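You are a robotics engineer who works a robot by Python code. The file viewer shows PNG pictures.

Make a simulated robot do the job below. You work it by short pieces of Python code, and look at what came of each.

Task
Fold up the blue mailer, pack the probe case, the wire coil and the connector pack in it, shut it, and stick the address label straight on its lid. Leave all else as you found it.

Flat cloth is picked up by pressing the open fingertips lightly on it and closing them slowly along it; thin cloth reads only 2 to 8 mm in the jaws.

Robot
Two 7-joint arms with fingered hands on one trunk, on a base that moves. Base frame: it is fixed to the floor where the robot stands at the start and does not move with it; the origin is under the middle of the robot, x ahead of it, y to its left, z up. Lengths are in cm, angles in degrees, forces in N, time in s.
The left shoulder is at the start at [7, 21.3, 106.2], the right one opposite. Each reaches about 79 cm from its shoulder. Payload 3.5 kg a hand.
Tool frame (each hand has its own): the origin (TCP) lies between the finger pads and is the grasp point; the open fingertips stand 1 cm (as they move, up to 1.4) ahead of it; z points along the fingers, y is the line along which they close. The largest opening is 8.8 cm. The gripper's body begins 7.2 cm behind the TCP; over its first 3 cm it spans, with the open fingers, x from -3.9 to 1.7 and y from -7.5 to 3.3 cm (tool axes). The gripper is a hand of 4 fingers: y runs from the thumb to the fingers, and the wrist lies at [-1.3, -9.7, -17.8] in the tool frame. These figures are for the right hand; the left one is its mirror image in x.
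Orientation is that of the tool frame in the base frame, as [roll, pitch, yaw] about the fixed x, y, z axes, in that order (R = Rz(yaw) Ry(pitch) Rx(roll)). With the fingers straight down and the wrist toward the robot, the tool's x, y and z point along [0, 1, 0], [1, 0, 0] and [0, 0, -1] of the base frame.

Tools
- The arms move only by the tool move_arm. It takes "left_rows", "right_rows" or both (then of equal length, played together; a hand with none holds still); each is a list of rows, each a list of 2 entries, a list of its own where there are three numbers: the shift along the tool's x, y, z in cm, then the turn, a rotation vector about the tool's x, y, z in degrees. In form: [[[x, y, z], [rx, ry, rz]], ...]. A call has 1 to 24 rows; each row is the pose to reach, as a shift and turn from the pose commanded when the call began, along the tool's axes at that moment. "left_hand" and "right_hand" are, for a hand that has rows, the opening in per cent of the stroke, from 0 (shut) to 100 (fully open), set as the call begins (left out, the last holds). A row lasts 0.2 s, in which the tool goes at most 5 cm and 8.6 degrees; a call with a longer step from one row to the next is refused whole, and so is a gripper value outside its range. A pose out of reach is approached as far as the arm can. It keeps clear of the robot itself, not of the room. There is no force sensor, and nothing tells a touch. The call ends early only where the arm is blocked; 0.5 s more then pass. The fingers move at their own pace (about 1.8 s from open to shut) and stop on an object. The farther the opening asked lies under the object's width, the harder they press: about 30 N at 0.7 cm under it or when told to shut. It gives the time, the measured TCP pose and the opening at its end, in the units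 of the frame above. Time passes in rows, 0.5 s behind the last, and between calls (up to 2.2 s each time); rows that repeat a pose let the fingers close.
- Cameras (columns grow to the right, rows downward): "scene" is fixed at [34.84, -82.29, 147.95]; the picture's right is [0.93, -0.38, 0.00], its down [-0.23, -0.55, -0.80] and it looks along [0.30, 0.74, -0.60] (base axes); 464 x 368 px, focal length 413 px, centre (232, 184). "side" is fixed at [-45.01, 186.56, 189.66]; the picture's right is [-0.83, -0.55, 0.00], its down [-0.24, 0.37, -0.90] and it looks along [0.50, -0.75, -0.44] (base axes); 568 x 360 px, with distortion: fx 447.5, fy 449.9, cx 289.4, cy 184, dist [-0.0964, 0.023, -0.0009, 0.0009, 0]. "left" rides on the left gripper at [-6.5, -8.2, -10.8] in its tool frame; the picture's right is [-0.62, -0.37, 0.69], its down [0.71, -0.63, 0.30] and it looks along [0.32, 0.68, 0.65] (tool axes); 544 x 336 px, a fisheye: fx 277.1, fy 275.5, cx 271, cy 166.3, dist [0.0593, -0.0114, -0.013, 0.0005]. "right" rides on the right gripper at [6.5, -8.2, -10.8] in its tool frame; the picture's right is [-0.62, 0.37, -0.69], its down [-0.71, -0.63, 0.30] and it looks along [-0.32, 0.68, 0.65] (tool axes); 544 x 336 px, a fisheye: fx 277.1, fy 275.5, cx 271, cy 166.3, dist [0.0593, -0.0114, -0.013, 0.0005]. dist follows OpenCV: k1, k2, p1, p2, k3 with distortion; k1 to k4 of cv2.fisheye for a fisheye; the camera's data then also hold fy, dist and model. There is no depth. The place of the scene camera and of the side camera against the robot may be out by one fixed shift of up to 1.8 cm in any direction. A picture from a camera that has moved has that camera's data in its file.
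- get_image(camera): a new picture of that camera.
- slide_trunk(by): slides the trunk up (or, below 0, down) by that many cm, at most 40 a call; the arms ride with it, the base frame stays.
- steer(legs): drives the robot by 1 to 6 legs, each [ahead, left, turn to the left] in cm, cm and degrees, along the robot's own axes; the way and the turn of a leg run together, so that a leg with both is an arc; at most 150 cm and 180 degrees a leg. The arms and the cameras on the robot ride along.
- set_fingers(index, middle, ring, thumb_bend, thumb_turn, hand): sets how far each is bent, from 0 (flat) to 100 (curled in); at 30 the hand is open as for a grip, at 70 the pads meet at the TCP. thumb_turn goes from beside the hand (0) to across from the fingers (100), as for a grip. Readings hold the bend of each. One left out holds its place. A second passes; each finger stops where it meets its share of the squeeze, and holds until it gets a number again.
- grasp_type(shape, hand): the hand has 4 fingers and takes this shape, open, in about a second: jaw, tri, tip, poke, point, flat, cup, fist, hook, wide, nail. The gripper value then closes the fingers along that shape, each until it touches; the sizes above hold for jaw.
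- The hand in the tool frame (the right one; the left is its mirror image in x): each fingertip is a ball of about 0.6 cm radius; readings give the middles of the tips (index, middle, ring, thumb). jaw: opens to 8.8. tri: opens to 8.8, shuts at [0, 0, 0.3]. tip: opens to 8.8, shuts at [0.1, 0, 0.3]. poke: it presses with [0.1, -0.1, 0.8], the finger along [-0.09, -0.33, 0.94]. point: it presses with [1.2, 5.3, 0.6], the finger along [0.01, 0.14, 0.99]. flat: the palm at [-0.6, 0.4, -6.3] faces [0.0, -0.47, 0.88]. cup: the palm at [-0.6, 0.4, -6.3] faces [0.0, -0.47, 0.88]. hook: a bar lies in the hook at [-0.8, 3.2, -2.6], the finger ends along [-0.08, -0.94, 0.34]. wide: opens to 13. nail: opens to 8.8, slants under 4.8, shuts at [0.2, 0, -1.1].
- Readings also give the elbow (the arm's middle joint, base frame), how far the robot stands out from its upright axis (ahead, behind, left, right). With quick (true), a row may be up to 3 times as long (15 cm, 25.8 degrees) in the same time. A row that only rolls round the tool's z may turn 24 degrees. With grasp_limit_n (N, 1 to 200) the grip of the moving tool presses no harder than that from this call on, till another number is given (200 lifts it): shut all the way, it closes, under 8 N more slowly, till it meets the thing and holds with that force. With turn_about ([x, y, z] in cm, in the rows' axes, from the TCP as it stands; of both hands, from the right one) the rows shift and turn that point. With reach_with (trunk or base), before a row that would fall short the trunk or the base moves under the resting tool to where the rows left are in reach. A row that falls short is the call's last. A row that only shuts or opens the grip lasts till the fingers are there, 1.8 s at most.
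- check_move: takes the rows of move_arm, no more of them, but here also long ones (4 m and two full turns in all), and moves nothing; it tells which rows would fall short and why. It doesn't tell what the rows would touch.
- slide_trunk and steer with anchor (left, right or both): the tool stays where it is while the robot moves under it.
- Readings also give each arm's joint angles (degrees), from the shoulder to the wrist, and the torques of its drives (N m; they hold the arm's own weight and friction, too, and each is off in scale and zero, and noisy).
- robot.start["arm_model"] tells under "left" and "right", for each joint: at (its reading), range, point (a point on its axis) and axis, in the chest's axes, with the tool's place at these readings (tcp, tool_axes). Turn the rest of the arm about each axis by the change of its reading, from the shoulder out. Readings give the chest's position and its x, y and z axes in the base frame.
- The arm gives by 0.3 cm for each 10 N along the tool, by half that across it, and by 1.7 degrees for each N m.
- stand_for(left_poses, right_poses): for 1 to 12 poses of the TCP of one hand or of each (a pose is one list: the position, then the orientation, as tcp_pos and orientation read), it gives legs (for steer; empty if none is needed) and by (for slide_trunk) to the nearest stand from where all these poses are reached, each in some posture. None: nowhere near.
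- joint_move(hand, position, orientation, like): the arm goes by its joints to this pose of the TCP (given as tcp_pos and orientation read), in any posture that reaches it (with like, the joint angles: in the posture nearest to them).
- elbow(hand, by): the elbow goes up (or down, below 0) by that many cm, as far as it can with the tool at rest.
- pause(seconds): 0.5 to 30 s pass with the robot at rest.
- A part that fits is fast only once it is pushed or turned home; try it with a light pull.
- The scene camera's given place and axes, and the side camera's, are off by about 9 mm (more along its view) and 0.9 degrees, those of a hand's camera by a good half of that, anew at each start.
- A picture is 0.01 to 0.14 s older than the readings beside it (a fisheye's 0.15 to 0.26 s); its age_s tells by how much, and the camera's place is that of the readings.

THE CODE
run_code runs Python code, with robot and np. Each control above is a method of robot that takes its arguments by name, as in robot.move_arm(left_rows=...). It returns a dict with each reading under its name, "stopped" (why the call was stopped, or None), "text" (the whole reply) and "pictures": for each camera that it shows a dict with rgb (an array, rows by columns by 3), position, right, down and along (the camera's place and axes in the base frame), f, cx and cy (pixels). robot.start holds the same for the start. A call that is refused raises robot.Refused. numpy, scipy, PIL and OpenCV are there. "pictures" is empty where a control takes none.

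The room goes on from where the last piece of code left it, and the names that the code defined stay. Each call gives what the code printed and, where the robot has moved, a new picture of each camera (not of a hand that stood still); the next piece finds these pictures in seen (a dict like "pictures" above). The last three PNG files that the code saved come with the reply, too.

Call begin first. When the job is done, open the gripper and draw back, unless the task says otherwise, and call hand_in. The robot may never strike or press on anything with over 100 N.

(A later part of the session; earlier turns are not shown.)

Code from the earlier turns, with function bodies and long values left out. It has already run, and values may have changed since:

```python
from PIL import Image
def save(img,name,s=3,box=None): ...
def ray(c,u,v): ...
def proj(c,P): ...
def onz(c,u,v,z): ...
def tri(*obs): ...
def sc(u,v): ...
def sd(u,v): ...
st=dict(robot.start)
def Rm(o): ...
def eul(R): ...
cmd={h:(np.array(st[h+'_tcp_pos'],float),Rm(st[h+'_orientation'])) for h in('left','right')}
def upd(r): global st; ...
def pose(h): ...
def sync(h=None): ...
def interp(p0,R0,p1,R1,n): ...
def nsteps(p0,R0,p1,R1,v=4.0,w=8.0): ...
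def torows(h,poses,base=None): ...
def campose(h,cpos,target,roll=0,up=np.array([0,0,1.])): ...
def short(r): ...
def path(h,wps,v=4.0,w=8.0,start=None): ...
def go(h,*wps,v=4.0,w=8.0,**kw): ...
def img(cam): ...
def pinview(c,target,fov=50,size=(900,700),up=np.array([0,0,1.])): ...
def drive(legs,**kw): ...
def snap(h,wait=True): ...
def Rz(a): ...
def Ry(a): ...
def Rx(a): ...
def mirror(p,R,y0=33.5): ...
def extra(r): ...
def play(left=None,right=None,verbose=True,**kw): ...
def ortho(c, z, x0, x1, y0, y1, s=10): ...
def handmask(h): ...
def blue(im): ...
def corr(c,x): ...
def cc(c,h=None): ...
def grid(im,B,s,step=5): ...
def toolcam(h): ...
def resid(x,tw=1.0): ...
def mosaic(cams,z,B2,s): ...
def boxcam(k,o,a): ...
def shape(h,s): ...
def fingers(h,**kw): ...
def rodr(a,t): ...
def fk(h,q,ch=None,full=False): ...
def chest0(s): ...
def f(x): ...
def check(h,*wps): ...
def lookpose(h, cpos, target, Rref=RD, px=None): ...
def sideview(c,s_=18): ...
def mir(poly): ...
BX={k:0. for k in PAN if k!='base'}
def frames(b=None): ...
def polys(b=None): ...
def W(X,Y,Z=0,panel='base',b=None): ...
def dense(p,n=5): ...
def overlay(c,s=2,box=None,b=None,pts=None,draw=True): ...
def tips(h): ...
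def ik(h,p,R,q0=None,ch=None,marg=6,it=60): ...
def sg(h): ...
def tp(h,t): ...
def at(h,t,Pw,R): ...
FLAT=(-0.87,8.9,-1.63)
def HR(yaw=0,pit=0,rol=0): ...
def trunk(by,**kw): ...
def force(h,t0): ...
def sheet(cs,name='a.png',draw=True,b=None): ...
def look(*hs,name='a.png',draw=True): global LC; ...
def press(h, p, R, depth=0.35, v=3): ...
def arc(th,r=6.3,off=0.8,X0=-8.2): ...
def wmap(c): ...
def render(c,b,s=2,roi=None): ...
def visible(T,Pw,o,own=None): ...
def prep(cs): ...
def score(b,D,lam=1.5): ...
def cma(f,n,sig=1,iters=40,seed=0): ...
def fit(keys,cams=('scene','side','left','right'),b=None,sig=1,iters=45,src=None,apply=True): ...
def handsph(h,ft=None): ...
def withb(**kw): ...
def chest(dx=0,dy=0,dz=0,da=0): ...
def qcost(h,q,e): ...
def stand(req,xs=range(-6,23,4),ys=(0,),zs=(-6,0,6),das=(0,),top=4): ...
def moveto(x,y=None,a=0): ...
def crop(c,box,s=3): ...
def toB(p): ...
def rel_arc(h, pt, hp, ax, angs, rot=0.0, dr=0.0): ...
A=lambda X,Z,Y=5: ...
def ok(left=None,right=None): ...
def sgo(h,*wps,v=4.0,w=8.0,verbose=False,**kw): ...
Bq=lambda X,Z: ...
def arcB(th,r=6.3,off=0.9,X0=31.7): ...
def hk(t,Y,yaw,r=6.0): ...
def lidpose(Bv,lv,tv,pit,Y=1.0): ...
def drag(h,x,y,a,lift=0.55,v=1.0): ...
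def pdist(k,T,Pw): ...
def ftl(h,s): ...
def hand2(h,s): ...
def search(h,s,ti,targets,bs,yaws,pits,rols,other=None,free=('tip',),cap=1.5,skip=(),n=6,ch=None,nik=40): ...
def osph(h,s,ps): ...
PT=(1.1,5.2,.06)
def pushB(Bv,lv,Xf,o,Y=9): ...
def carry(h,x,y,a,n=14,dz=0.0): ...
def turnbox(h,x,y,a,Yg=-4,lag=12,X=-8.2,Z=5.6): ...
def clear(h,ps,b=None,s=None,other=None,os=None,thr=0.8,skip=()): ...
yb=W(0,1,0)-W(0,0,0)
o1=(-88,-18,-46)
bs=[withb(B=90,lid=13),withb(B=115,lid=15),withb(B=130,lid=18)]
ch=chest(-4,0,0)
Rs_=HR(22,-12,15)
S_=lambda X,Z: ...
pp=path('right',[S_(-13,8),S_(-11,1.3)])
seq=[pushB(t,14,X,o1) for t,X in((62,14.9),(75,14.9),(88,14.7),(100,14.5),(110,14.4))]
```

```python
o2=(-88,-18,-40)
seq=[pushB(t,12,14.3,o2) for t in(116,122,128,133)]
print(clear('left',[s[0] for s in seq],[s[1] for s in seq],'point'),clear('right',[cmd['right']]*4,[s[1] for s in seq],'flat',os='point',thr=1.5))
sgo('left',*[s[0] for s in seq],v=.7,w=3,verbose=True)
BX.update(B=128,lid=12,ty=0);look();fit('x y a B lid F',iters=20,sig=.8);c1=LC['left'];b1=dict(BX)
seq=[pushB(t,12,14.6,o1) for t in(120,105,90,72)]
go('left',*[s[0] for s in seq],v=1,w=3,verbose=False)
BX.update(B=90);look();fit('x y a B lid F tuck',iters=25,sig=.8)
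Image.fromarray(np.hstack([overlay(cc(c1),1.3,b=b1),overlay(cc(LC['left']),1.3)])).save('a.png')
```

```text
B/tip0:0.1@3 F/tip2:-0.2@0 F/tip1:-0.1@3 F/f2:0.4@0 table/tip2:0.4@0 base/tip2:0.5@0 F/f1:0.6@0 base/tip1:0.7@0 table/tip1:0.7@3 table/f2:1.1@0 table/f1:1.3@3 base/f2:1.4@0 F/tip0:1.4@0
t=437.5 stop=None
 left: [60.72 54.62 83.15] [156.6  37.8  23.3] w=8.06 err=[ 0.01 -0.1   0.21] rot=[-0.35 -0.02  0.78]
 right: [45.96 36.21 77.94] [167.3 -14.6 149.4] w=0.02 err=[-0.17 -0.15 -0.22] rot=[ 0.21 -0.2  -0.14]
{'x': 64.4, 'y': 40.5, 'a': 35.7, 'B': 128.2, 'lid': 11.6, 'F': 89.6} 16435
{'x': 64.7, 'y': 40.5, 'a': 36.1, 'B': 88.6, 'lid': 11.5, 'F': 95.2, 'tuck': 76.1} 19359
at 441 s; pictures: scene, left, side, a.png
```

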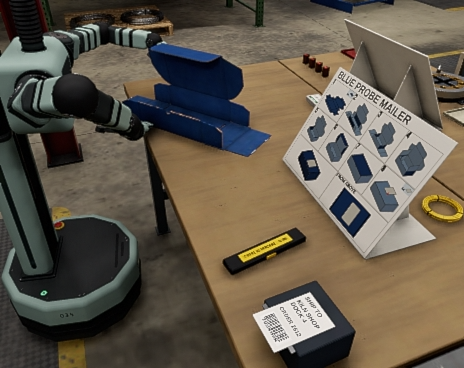

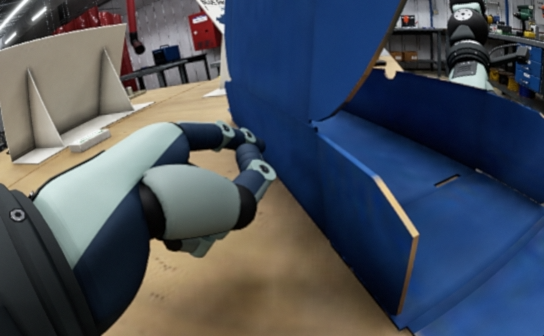

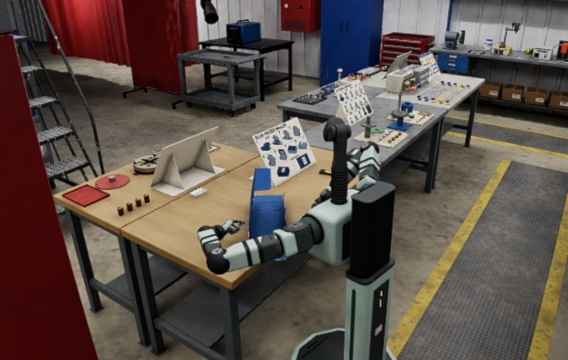

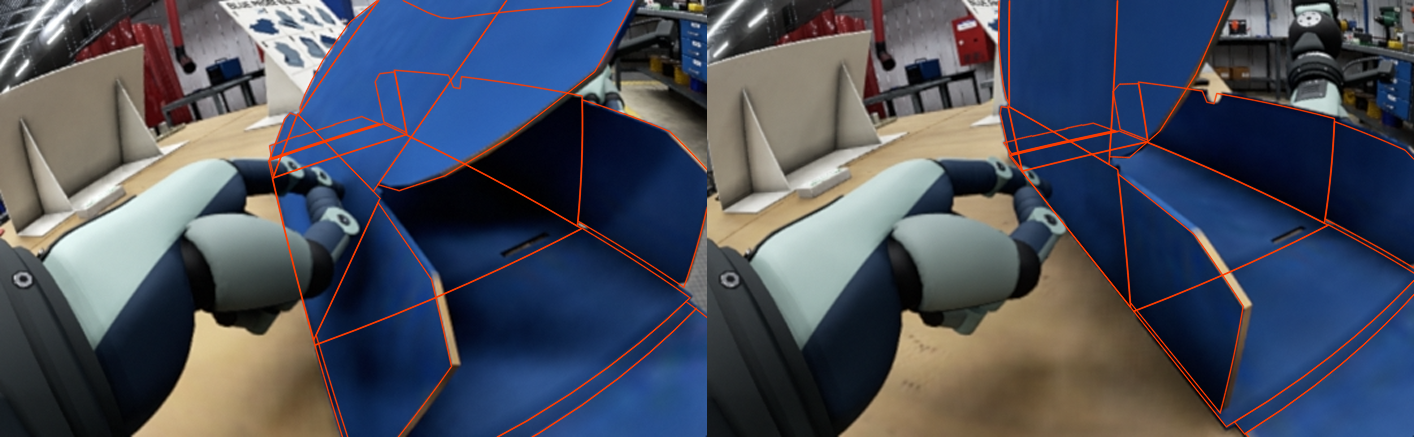

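```python
BX.update(F=91,B=89)
go('left',pushB(88,10,14.9,o1)[0],v=.8,verbose=False)
Rp=HR(15,-35,0)
def lidpush(lv,d=0.85): b=withb(lid=lv);return at('right',FLAT,W(27,7.5,d,'lid',b),Rp),b
p0=lidpush(11.5,3)[0]
pp=path('right',[(cmd['right'][0]+W(-3,0,0)-W(0,0,0),None),at('right',FLAT,W(-12,7.5,16),Rp),p0]);print(clear('right',pp,None,'flat',os='point',thr=1))
ok(right=pp);play(right=pp);sync('right')
go('right',*[lidpush(l)[0] for l in(11,0,-10,-20)],v=.8,verbose=False)
BX.update(lid=-17);look();fit('x y a B lid',iters=20,sig=.8)
go('right',lidpush(11,2)[0],v=1,verbose=False)
go('left',pushB(76,0,14.9,o1)[0],v=.8,verbose=False)
BX.update(lid=-5);look();fit('x y a B lid',iters=20,sig=.8);sheet([LC['scene'],LC['left']])
```

```text
table/tip2:0.4@0 table/tip1:0.7@0
Traceback (most recent call last):
  File "code74", line 8, in <module>
    ok(right=pp);play(right=pp);sync('right')
    ~~^^^^^^^^^^
  File "code45", line 7, in ok
    if 'short' in t: raise RuntimeError('CHECK: '+' | '.join(l for l in t.split('\n') if 'short' in l)[:600])
                     ^^^^^^^^^^^^^^^^^^^^^^^^^^^^^^^^^^^^^^^^^^^^^^^^^^^^^^^^^^^^^^^^^^^^^^^^^^^^^^^^^^^^^^^^
RuntimeError: CHECK: right hand would fall short: row 3, 4, 5, 6 (row 3: joint 4 at its end (1 is at the shoulder); short by 2.5 cm and 6.0 degrees; another posture of the arm reaches the last pose; with reach_with the robot looks for a place from which the rows are in reach)
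at 442 s; pictures: scene, left, side
```

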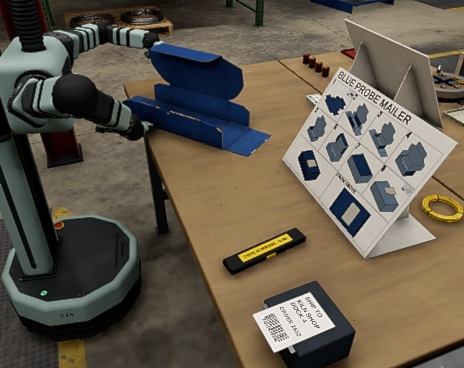

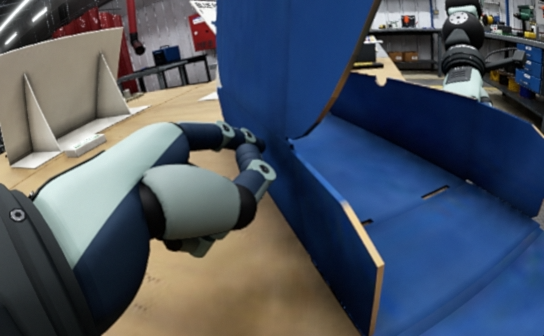

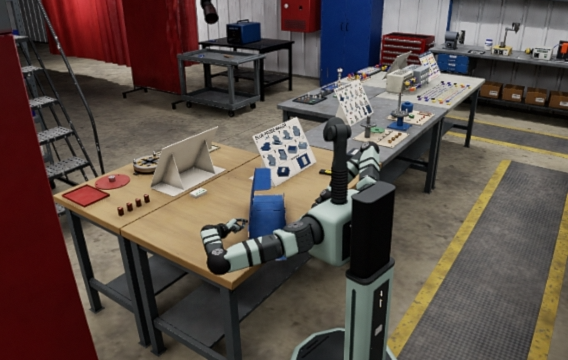

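```python
Rp=HR(30,-28,10)
def lidpush(lv,d=0.85): b=withb(lid=lv);return at('right',FLAT,W(26,7.5,d,'lid',b),Rp),b
p0=lidpush(11.5,3)[0]
pp=path('right',[at('right',FLAT,W(-10.5,4,3),HR(32,-12,15)),at('right',FLAT,W(-10.5,3,11),HR(35,-20,12)),at('right',FLAT,W(-3,6,16),Rp),p0]);print(clear('right',pp,None,'flat',os='point',thr=1))
ok(right=pp);play(right=pp);sync('right')
go('right',*[lidpush(l)[0] for l in(11,0,-10,-20)],v=.8,verbose=False)
BX.update(lid=-17);look();fit('x y a B lid',iters=20,sig=.8)
go('right',lidpush(11,2)[0],v=1,verbose=False)
go('left',pushB(76,0,14.9,o1)[0],v=.8,verbose=False)
BX.update(lid=-5);look();fit('x y a B lid',iters=20,sig=.8);sheet([LC['scene'],LC['left']])
```

```text
F/tip2:0.5@0 F/tip1:0.8@0
t=444.7 stop=None
 left: [64.64 57.76 84.44] [154.9  43.2  20.4] w=0.0 err=[-0.01  0.3  -0.04] rot=[-0.03  0.02  0.02]
 right: [58.7  42.05 91.58] [151.7  -9.1 160.7] w=0.02 err=[-0.49 -0.47 -0.17] rot=[ 0.03  0.29 -0.17]
{'x': 64.3, 'y': 38.7, 'a': 44.8, 'B': 62.9, 'lid': 9.8} 28573
{'x': 63.9, 'y': 38.0, 'a': 47.3, 'B': 63.7, 'lid': 8.5} 29488
at 451 s; pictures: scene, right, left, side, a.png
```

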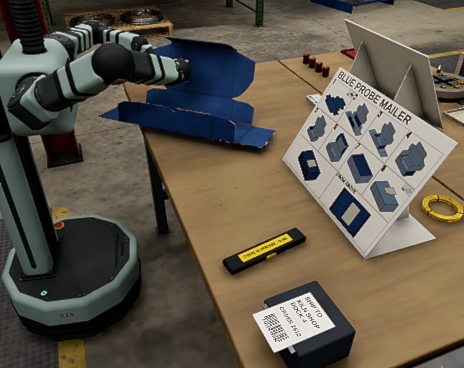

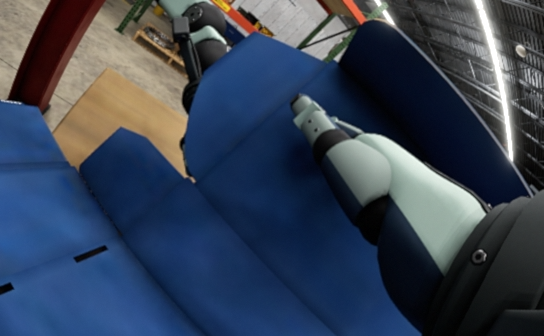

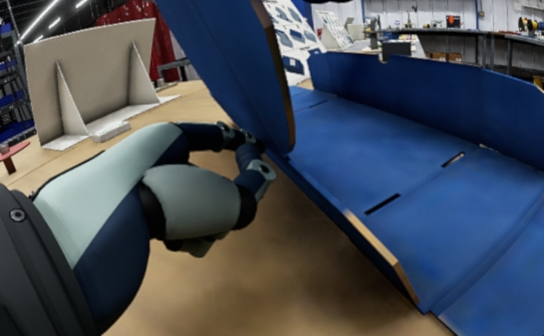

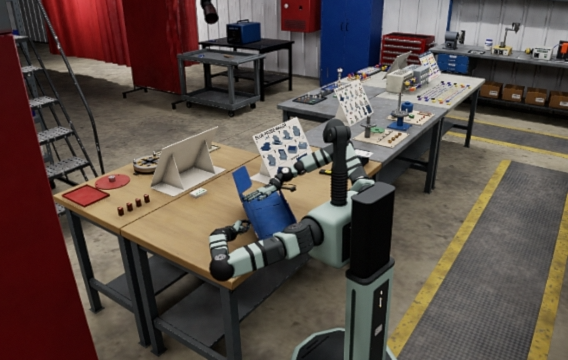

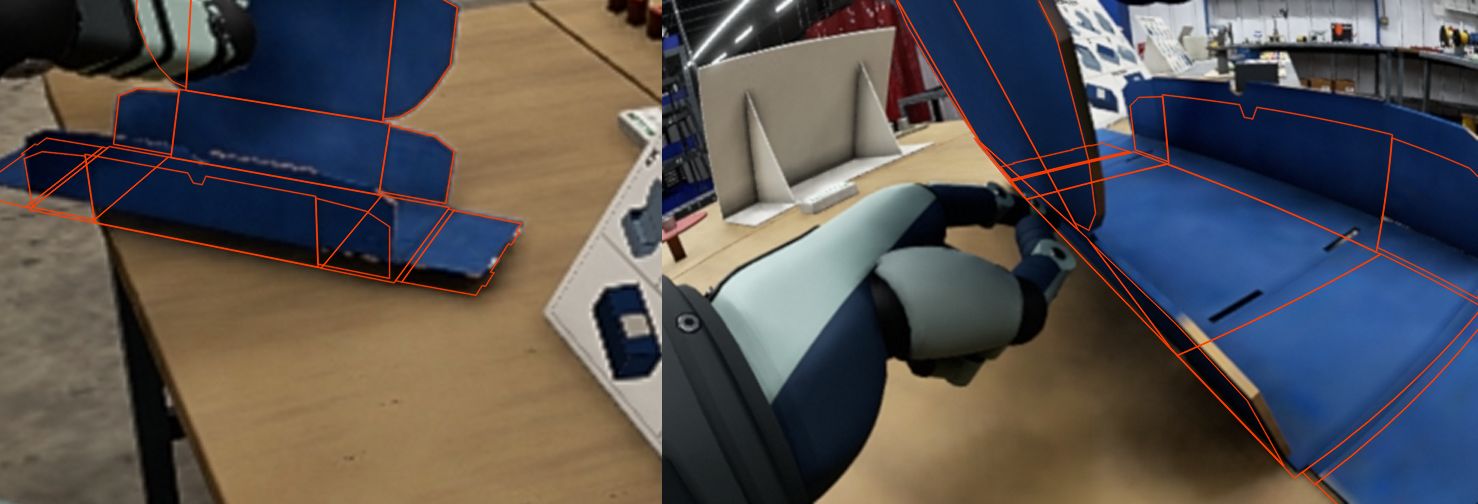

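```python
b=fit('x y a B lid ty z',b=withb(ty=9,z=BX['z']+1.3,B=74),iters=30,sig=.8,apply=False)
p,R=cmd['right'];d=-(W(1,0,0)-W(0,0,0))
sgo('right',(p+d*5-yb*2,R),(p+d*9-yb*5+[0,0,-1],R),v=1)
BX.update(x=b['x'],y=b['y'],a=b['a'],B=82,lid=8);look();fit('x y a B lid F',iters=25,sig=1);sheet([LC['scene'],LC['left']])
```

```text
{'x': 63.7, 'y': 38.0, 'a': 47.2, 'B': 70.0, 'lid': 7.4, 'ty': 6.7, 'z': 81.2} 30896
{'x': 63.7, 'y': 37.7, 'a': 47.6, 'B': 75.4, 'lid': 6.3, 'F': 88.3} 29543
at 455 s; pictures: scene, right, side, a.png
```

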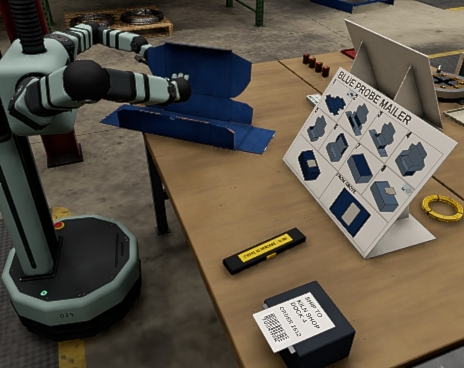

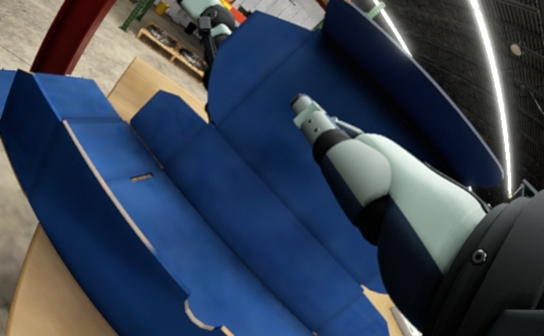

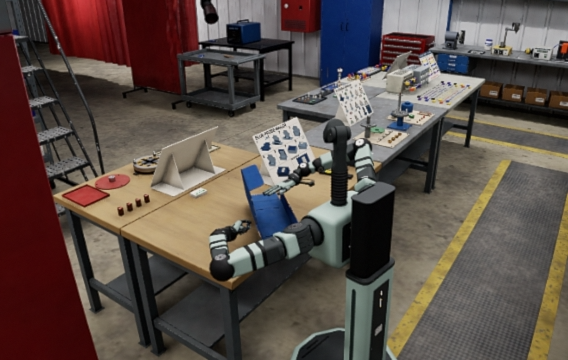

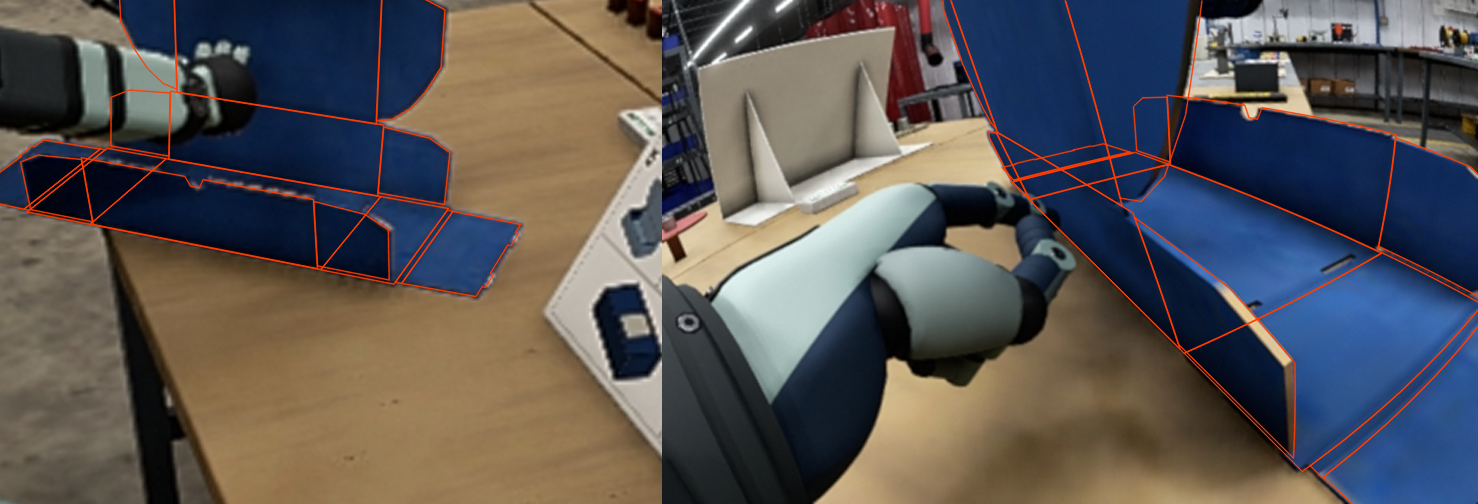

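```python
yb=W(0,1,0)-W(0,0,0);xb=W(1,0,0)-W(0,0,0)
hold=(W(-0.8,0,1.15),HR(55,0))
pp=path('right',[(hold[0]+[0,0,12]-xb*3,HR(50,-10))]);print(clear('right',pp,None,'flat',os='point',thr=1.5),'|',clear('right',pp[-1:],None,'jaw',os='point',thr=1.5))
ok(right=pp);play(right=pp,verbose=False);shape('right','jaw')
sgo('right',(hold[0]+[0,0,6],hold[1]),right_hand=100);press('right',*hold,1.0)
sync('left');go('left',*[pushB(t,6,14.7,o1)[0] for t in(74,82,89)],v=.6,verbose=False)
go('left',pushB(70,6,14.7,o1)[0],v=.8,verbose=False)
BX.update(B=86);look();fit('x y a B lid F',iters=20,sig=.6)
oth=osph('right','jaw',cmd['right'])
for ear,Xf in(('eBL',11.3),('eFL',-11.3)):
    bs=[withb(**{ear:t}) for t in(0,30,60,90,128)]
    for s,ti in(('point',0),('flat',1)):
        search('left',s,ti,[W(Xf,18.8,-.9,ear,b) for b in bs],bs,range(-130,1,10),range(-30,41,10),range(-60,46,15),other=oth,n=2,nik=20,cap=1.0)
```

```text
clear | clear
press right [-0.06  0.27  0.83] tips z [80.97 80.96 81.2  80.81] F [-0.16 -3.11 15.99]
{'x': 63.8, 'y': 37.8, 'a': 47.4, 'B': 87.6, 'lid': 8.7, 'F': 92.9} 23370
point (4.76, (-70, -20, -45), -0.22, 41.0, [119, 21, -9, 138, -78, 18, -63])
point (5.29, (0, 10, -15), -0.54, 36.7, [144, -8, 70, 123, 70, -19, 97])
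flat (4.26, (-80, -10, -60), -0.67, 22.5, [120, 20, -16, 138, -78, -1, -49])
flat (4.97, (-80, 10, -60), -0.67, 29.6, [136, 0, -25, 138, -78, -6, -13])
point (6.23, (0, 40, -30), -0.66, 42.6, [129, 12, 84, 135, 67, -3, 114])
point (7.18, (-60, 0, 0), -0.62, 53.1, [136, -4, 81, 138, 78, 2, 49])
flat (4.32, (0, 30, -45), -0.67, 23.1, [148, -12, 79, 131, 63, 1, 138])
flat (5.41, (-10, 30, -45), -0.67, 34.0, [143, -6, 81, 137, 65, 7, 129])
at 464 s; pictures: scene, right, left, side
```

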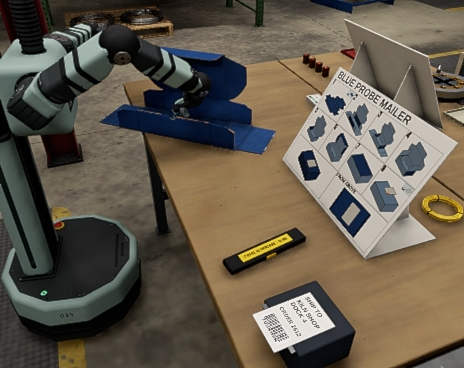

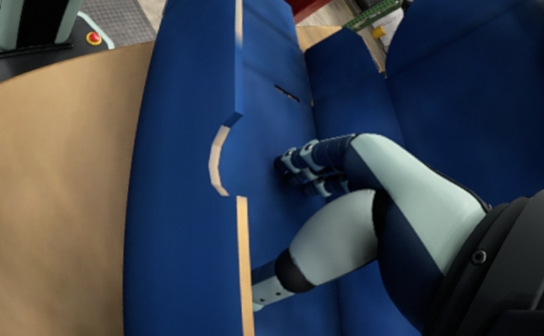

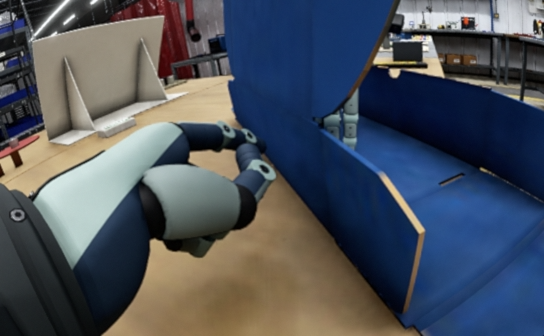

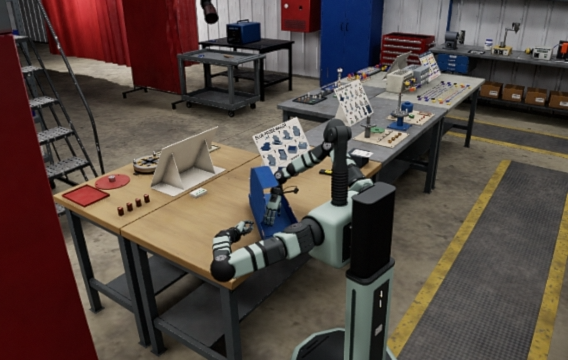

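```python
go('left',(cmd['left'][0]+yb*12+xb*1+[0,0,1],None),verbose=False)
go('right',(cmd['right'][0]+[0,0,1.7],None),verbose=False)
drive([[-9,0,0]],anchor='both')
print(st['right_joint angles'],st['left_joint angles'])
oth=osph('right','jaw',cmd['right'])
for ear,Xf,kw in(('eBL',11.3,{}),('eFL',-11.3,{'eBL':90})):
    bs=[withb(**{ear:t},**kw) for t in(0,30,60,90,128)]
    for s,ti in(('point',0),):
        search('left',s,ti,[W(Xf,18.8,-.9,ear,b) for b in bs],bs,range(-130,1,10),range(-30,41,10),range(-60,46,15),other=oth,n=5,nik=40,cap=1.0)
```

```text
t=471.9 stop=None
 left: [53.21 64.98 84.53] [154.7  43.3  31.9] w=0.0 err=[0. 0. 0.] rot=[0. 0. 0.]
 right: [62.98 37.47 82.02] [ 179.8   -0.4 -167.2] w=8.05 err=[0. 0. 0.] rot=[0. 0. 0.] [5.6, 52.53, -10.3]
[115.8, 7.6, 29.8, 57.7, -16.4, -69.3, -88.9] [76.2, 88.1, 96.4, 117.5, 19.5, -33.8, -63.6]
point (0.89, (-70, -20, -45), -0.22, 2.4, [118, 48, 27, 129, -28, 20, -50])
point (1.13, (-70, -30, -30), 0.26, 14.3, [122, 22, 6, 134, -63, 42, -67])
point (1.46, (-70, -20, -30), 0.19, 17.6, [136, 1, -7, 134, -59, 40, -35])
point (1.62, (-10, 10, -15), -0.42, 3.6, [145, -8, 52, 112, 55, -15, 73])
point (1.82, (0, 10, -15), -0.54, 2.1, [144, -12, 53, 105, 59, -20, 80])
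point (2.42, (0, 40, -30), -0.66, 4.5, [141, 8, 57, 118, 41, -9, 97])
point (2.63, (-30, 40, -30), -0.72, 4.7, [126, 24, 70, 115, 51, -12, 53])
point (2.8, (-130, 40, 30), -0.77, 4.9, [147, -10, 50, 101, 46, -25, -75])
point (2.81, (-50, 0, 0), -0.72, 6.5, [141, -6, 63, 121, 64, 1, 39])
point (2.89, (-10, 30, -30), -0.81, 4.5, [131, 9, 70, 119, 60, -2, 84])
at 472 s; pictures: scene, right, left, side
```

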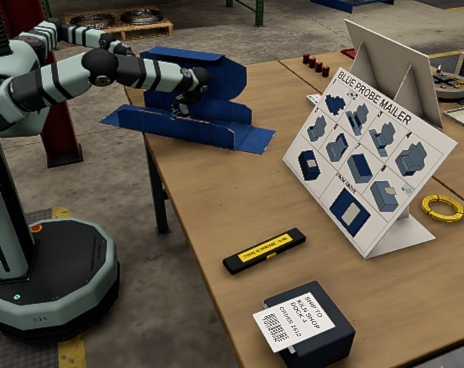

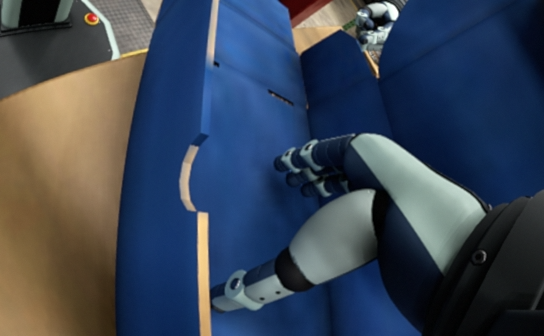

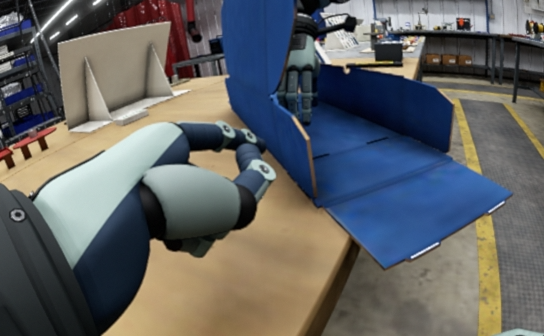

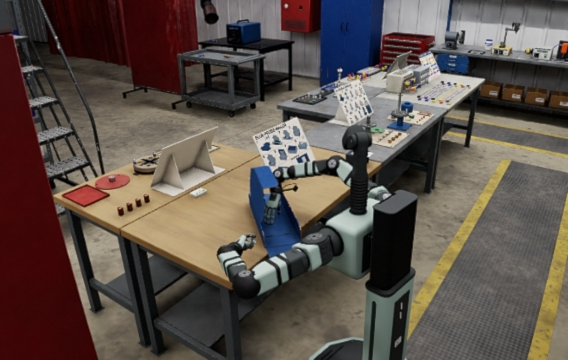

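```python
print(st['left_elbow'])
r=upd(robot.elbow(hand='left',by=10));sync('left');print(st['left_elbow'],st['left_joint angles'])
look();fit('x y a B lid F',iters=20,sig=.5)
press('right',W(-0.8,0,1.15),HR(55,0),0.9)
def earpush(h,ear,t,o,s=PT,r=6.0,z=3.2,d=.9):
    b=withb(**{ear:t});Xf=(8.15+z) if ear[1]=='B' else -(8.2+z);Y=(12.8+r)*(1 if ear[2]=='L' else -1)
    return at(h,s,W(Xf,Y,-d,ear,b),HR(*o)),b
oe=(-72,-20,-42)
seq=[earpush('left','eBL',t,oe) for t in(-15,0,15,30,45,60,75,90,105,118,127)]
print(clear('left',[s[0] for s in seq],[s[1] for s in seq],'point',os='jaw'))
sgo('left',seq[0][0],v=3);sync('left')
sgo('left',*[s[0] for s in seq[1:]],v=.9,verbose=True)
BX.update(eBL=122);look();fit('x y a B lid eBL',iters=20,sig=.8);c1=LC['left'];b1=dict(BX)
go('left',*[earpush('left','eBL',t,oe)[0] for t in(110,90,70,55)],v=1,verbose=False)
BX.update(eBL=85);look();fit('x y a B lid eBL',iters=20,sig=.8)
Image.fromarray(np.hstack([overlay(cc(c1),1.3,b=b1),overlay(cc(LC['left']),1.3)])).save('a.png');print(st['left_elbow'])
```

```text
[25.31, 100.24, 99.01]
[28.66, 97.37, 109.54] [155.6, 65.2, -7.7, 117.6, -20.7, -33.9, -51.4]
{'x': 63.9, 'y': 37.6, 'a': 47.5, 'B': 87.7, 'lid': 10.2, 'F': 93.0} 23363
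press right [-0.1   0.35  0.62] tips z [80.86 80.84 81.1  80.75] F [ 1.99 -3.02 14.24]
eBL/f0:0.1@10 eBL/tip0:0.1@10
t=489.2 stop=None
 left: [54.6  49.34 81.18] [153.9  38.9  48.1] w=0.0 err=[-0.11  0.13  0.12] rot=[ 0.04 -0.04 -0.29]
 right: [63.42 37.31 81.11] [ 178.9    0.7 -167.5] w=7.68 err=[0.06 0.27 0.78] rot=[ 1.23 -0.45 -0.  ]
{'x': 64.0, 'y': 37.6, 'a': 47.8, 'B': 84.9, 'lid': 10.3, 'eBL': 127.8} 29218
{'x': 63.9, 'y': 37.6, 'a': 47.6, 'B': 83.9, 'lid': 10.7, 'eBL': 91.6} 29914
[33.79, 95.15, 107.29]
at 495 s; pictures: scene, right, left, side, a.png
```

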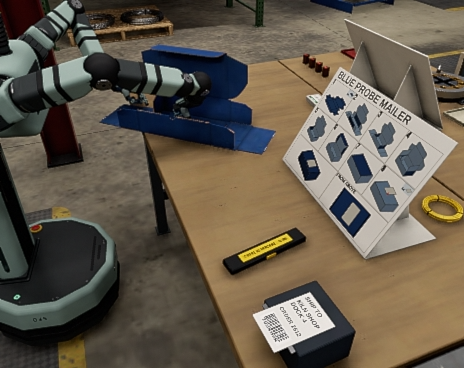

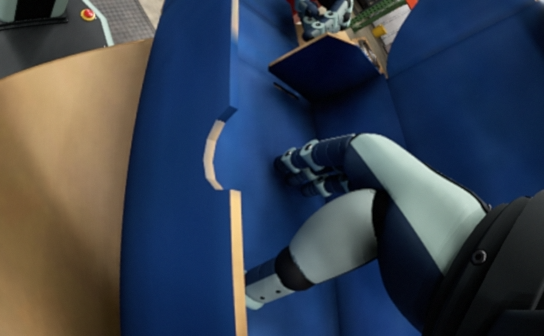

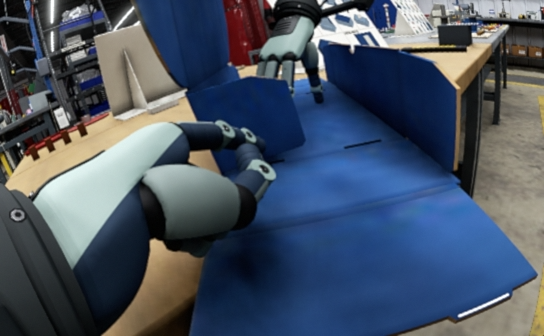

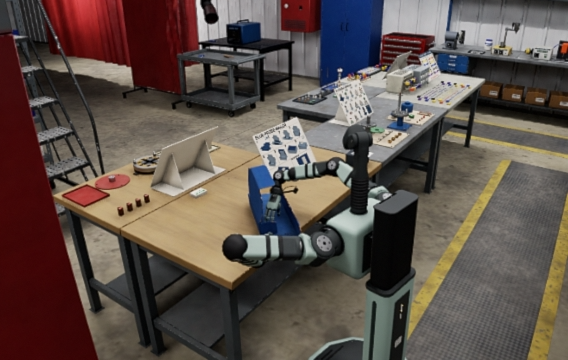

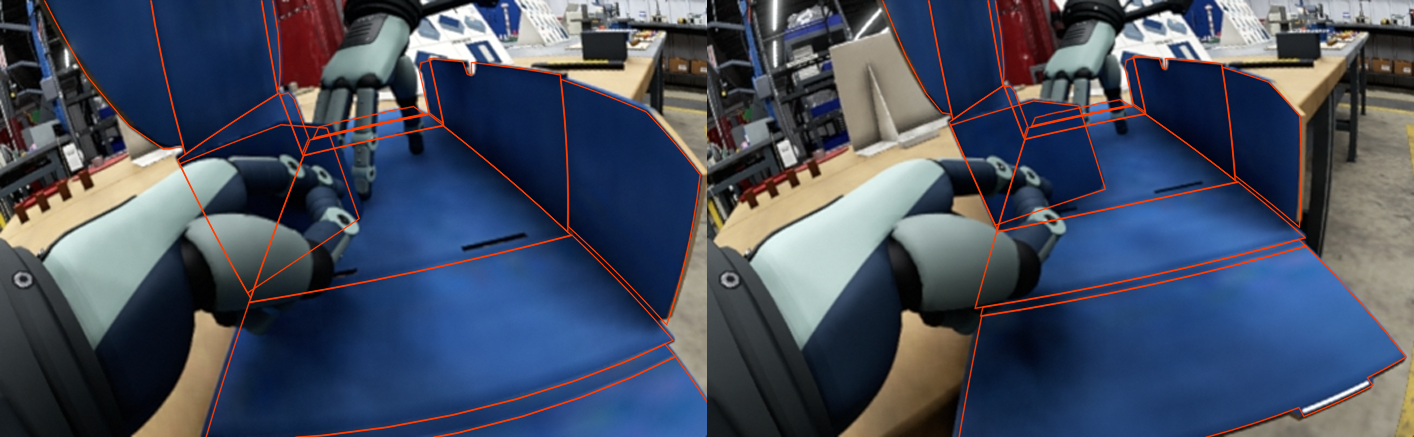

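```python
oth=osph('right','jaw',cmd['right'])
for angs in((-12,20,50),(50,90,126)):
    bs=[withb(eFL=t) for t in angs]
    search('left','point',0,[W(-11.7,18.8,-.9,'eFL',b) for b in bs],bs,range(-100,11,10),range(-30,31,10),range(-45,46,15),other=oth,n=5,nik=60,cap=1.0);print()
```

```text
point (0.64, (-100, 30, 45), 0.13, 9.4, [147, -10, 69, 123, 70, -14, -34])
point (0.71, (-100, 20, 45), 0.08, 9.5, [148, -10, 70, 132, 71, -4, -21])
point (0.76, (-70, 0, 15), 0.06, 9.4, [138, -2, 76, 138, 78, 2, 30])
point (0.82, (-90, 20, 30), -0.11, 5.0, [151, -4, 64, 127, 59, -14, -14])
point (0.88, (-80, 10, 30), -0.1, 5.9, [149, -8, 69, 131, 67, -8, 7])

point (2.04, (-10, 30, -30), -0.53, 4.5, [144, 4, 56, 120, 42, -6, 89])
point (2.27, (-20, 30, -30), -0.54, 6.5, [125, 17, 76, 120, 64, 0, 70])
point (2.41, (-10, 30, -15), -0.75, 1.6, [144, 0, 54, 109, 43, -25, 74])
point (2.47, (-50, 0, 0), -0.66, 5.0, [142, -6, 62, 121, 62, 0, 39])
point (2.57, (-40, 10, -15), -0.51, 10.4, [131, 7, 71, 121, 67, 3, 47])
at 495 s; pictures: none, as the robot has not moved
```

```python
angs=(-15,0,15,30,45,60,75,90,105,117,125)
seq=[earpush('left','eFL',t,(-80+min(max(t,0),90)/90*25,8,20-min(max(t,0),90)/90*22),z=4.2+min(max(t,0),100)/100*.8,r=5.8) for t in angs]
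print(clear('left',[s[0] for s in seq],[s[1] for s in seq],'point',os='jaw'))
p0=seq[0][0]
pp=path('left',[(cmd['left'][0]+yb*3+[0,0,9],None),(p0[0]+[0,0,7]+xb*3,p0[1]),(p0[0]+[0,0,6],p0[1]),p0],v=3);print(clear('left',pp,None,'point',os='jaw',thr=1))
ok(left=pp+path('left',[s[0] for s in seq],start=p0));play(left=pp,verbose=False);sync('left')
go('left',*[s[0] for s in seq[1:]],v=.9)
BX.update(eFL=122);look();fit('x y a F eFL',iters=20,sig=.8);c1=LC['left'];b1=dict(BX)
go('left',*[s[0] for s in seq[8:3:-1]],v=1,verbose=False)
go('left',(cmd['left'][0]+yb*4+xb*2+[0,0,4],None),verbose=False)
BX.update(eFL=88);look();fit('x y a F eFL B eBL',iters=25,sig=.7)
Image.fromarray(np.hstack([overlay(cc(c1),1.3,b=b1),overlay(cc(LC['left']),1.3)])).save('a.png');print(st['left_elbow'])
```

```text
eFL/f0:-0.2@6 eFL/tip0:0.1@10 eFL/tip3:0.5@10
clear
Traceback (most recent call last):
  File "code81", line 7, in <module>
    ok(left=pp+path('left',[s[0] for s in seq],start=p0));play(left=pp,verbose=False);sync('left')
    ~~^^^^^^^^^^^^^^^^^^^^^^^^^^^^^^^^^^^^^^^^^^^^^^^^^^^
  File "code45", line 7, in ok
    if 'short' in t: raise RuntimeError('CHECK: '+' | '.join(l for l in t.split('\n') if 'short' in l)[:600])
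                     ^^^^^^^^^^^^^^^^^^^^^^^^^^^^^^^^^^^^^^^^^^^^^^^^^^^^^^^^^^^^^^^^^^^^^^^^^^^^^^^^^^^^^^^^
RuntimeError: CHECK: left hand would fall short: row 5, 6 (row 5: joint 4 at its end (1 is at the shoulder); short by 0.7 cm and 4.0 degrees; another posture of the arm reaches the last pose; with reach_with the robot looks for a place from which the rows are in reach)
at 495 s; pictures: scene, side
```

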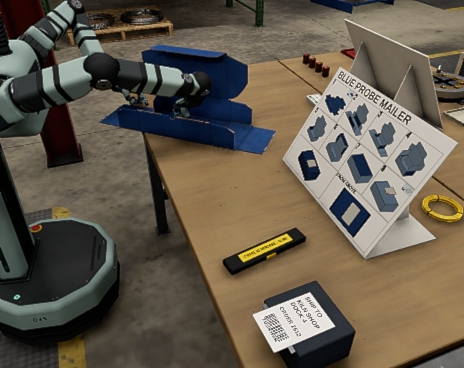

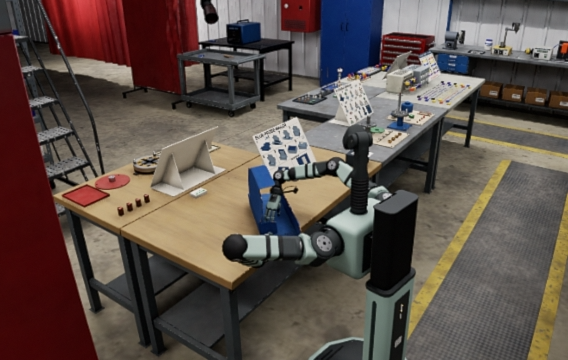

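```python
pp=path('left',[at('left',PT,W(2,19,7),HR(-72,-10,-30)),at('left',PT,W(-3,16,11),HR(-75,10,5)),at('left',PT,W(-10,17,10.5),HR(-80,12,20)),p0],v=3);print(clear('left',pp,None,'point',os='jaw',thr=1))
ok(left=pp+path('left',[s[0] for s in seq],start=p0));play(left=pp,verbose=False);sync('left')
go('left',*[s[0] for s in seq[1:]],v=.9)
BX.update(eFL=122);look();fit('x y a F eFL',iters=20,sig=.8);c1=LC['left'];b1=dict(BX)
go('left',*[s[0] for s in seq[8:3:-1]],v=1,verbose=False)
go('left',(cmd['left'][0]+yb*1+xb*2+[0,0,5],None),verbose=False)
BX.update(eFL=88);look();fit('x y a F eFL B eBL',iters=25,sig=.7)
Image.fromarray(np.hstack([overlay(cc(c1),1.3,b=b1),overlay(cc(LC['left']),1.3)])).save('a.png');print(st['left_elbow'])
```

```text
clear
t=504.6 stop=None
 left: [49.57 44.39 85.56] [-171.9    1.9   83. ] w=0.01 err=[-0.06  0.11  0.01] rot=[0.09 0.08 0.1 ]
 right: [63.21 37.24 81.22] [ 178.8    0.9 -167.4] w=7.82 err=[-0.15  0.2   0.89] rot=[ 1.37 -0.62  0.1 ]
{'x': 63.8, 'y': 37.8, 'a': 47.7, 'F': 86.2, 'eFL': 148.2} 25658
{'x': 63.7, 'y': 37.8, 'a': 47.5, 'F': 86.6, 'eFL': 89.0, 'B': 84.0, 'eBL': 97.7} 24076
[32.11, 74.22, 124.8]
at 512 s; pictures: scene, right, left, side, a.png
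```

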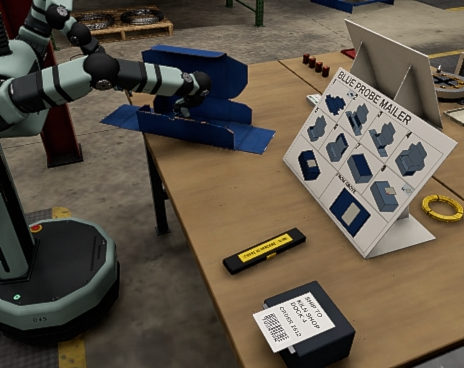

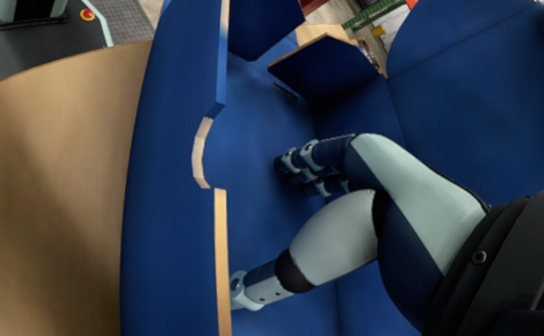

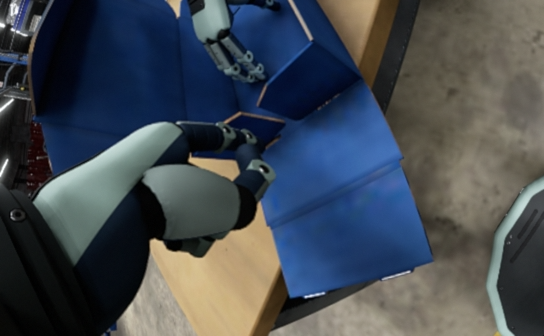

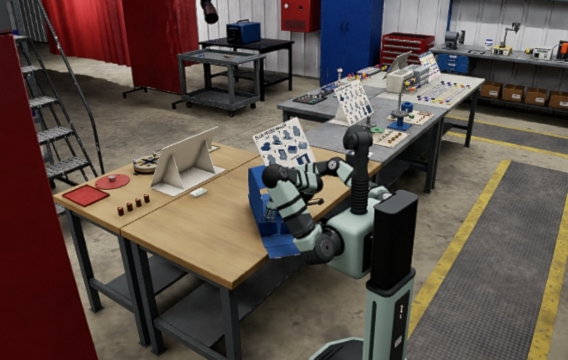

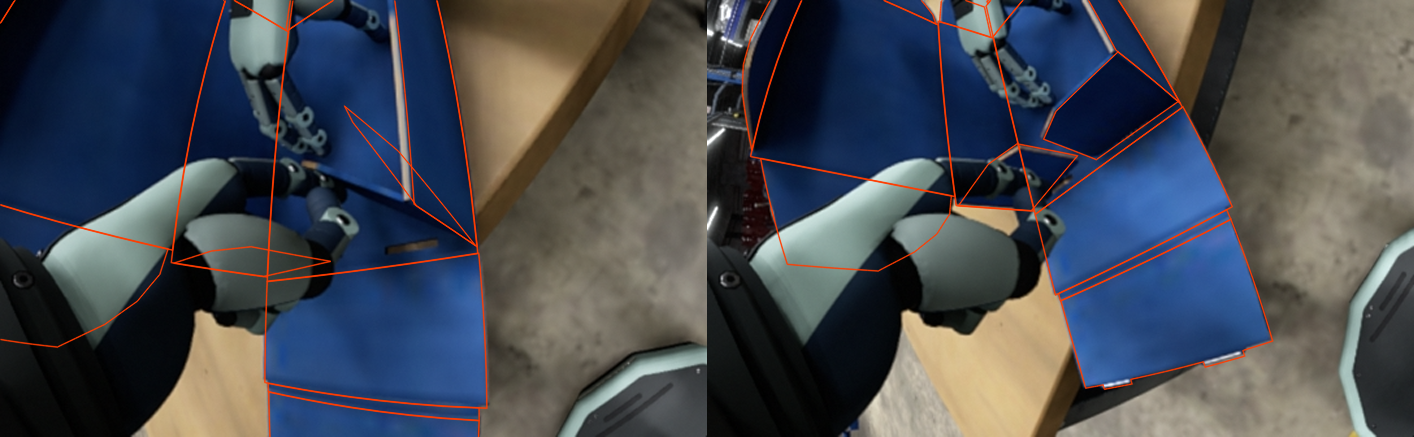

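```python
p,R=lookpose('left',W(-5,13.2,24),W(-1,13.2,4),HR(-70,10,0),px=(370,130));print(toB(p),eul(Rz(-BX['a'])@R),clear('left',(p,R),None,'point',thr=2))
sgo('left',(p,R))
look();fit('F eFL B eBL',iters=25,sig=.5)
c=cc(LC['left']);v=pinview(c,W(0,13,4),60,(900,700),up=-yb);v['h']='left'
Image.fromarray(overlay(v,1)).save('a.png')
```

```text
[ 3.72 15.44 11.95] [-148.3   -10.7    22.82] tuck/flange:-1.4@0 lid/palm:-0.6@0 lid/f2:-0.3@0 dL/f2:-0.1@0 dL/palm:0.1@0 lid/flange:1.1@0 eBL/tip0:1.2@0 dL/flange:1.3@0 lid/f1:1.4@0 tuck/palm:1.5@0 dL/f1:1.7@0 dL/tip2:1.9@0
{'F': 89.6, 'eFL': 105.5, 'B': 78.0, 'eBL': 111.1} 24810
at 514 s; pictures: scene, right, left, side, a.png
```

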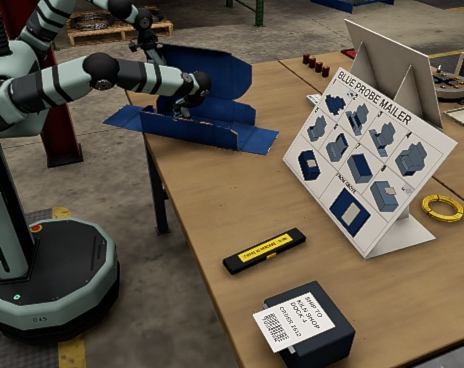

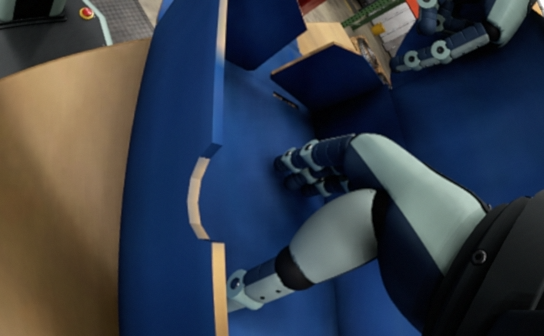

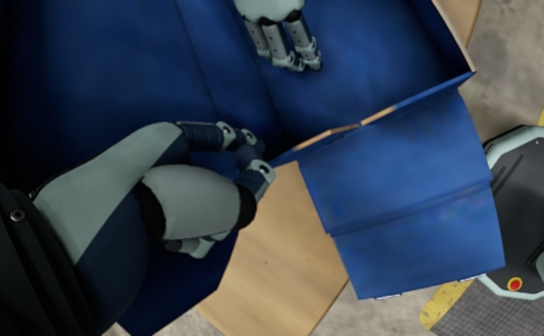

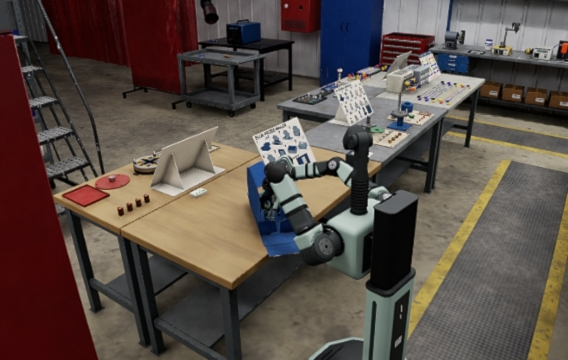

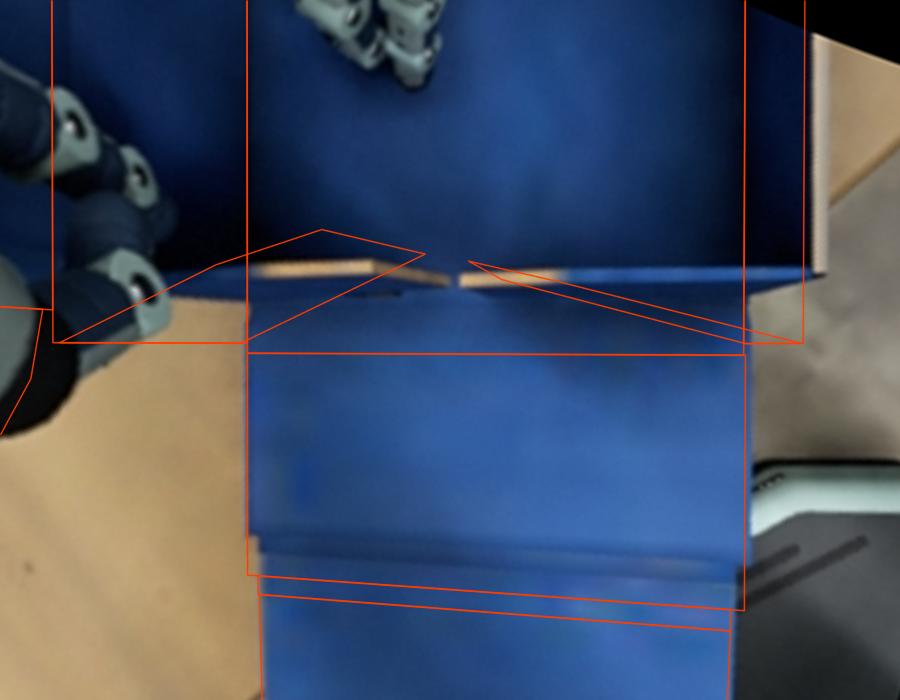

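```python
go('left',(cmd['left'][0]-xb*5+yb*4,None),v=2,verbose=False)
HS={'left':'point','right':'jaw'}
def mv(h,*wps,v=3.5,w=7,lim=-0.05,skip=(),verbose=False,**kw):
    ps=path(h,wps,v,w);oh='left' if h=='right' else 'right'
    fine=path(h,wps,1.5,4)
    c=clear(h,fine[1:] or fine,None,HS[h],os=HS[oh],thr=lim,skip=skip)
    if c!='clear': raise RuntimeError('CLEARANCE '+c)
    ok(**{h:ps});return play(**{h:ps},verbose=verbose,**kw)
BX.update(eFL=90,eBL=90,x=BX['x']+1,y=BX['y']-1)
look();fit('x y a F B lid',iters=30,sig=1.2);fit('eFL eBL F B',iters=15,sig=.4)
sheet([LC['scene'],LC['left']])
```

```text
{'x': 64.6, 'y': 36.9, 'a': 47.4, 'F': 86.8, 'B': 84.9, 'lid': 6.1} 26106
{'eFL': 93.8, 'eBL': 96.0, 'F': 87.4, 'B': 84.9} 26172
at 516 s; pictures: scene, right, left, side, a.png
```

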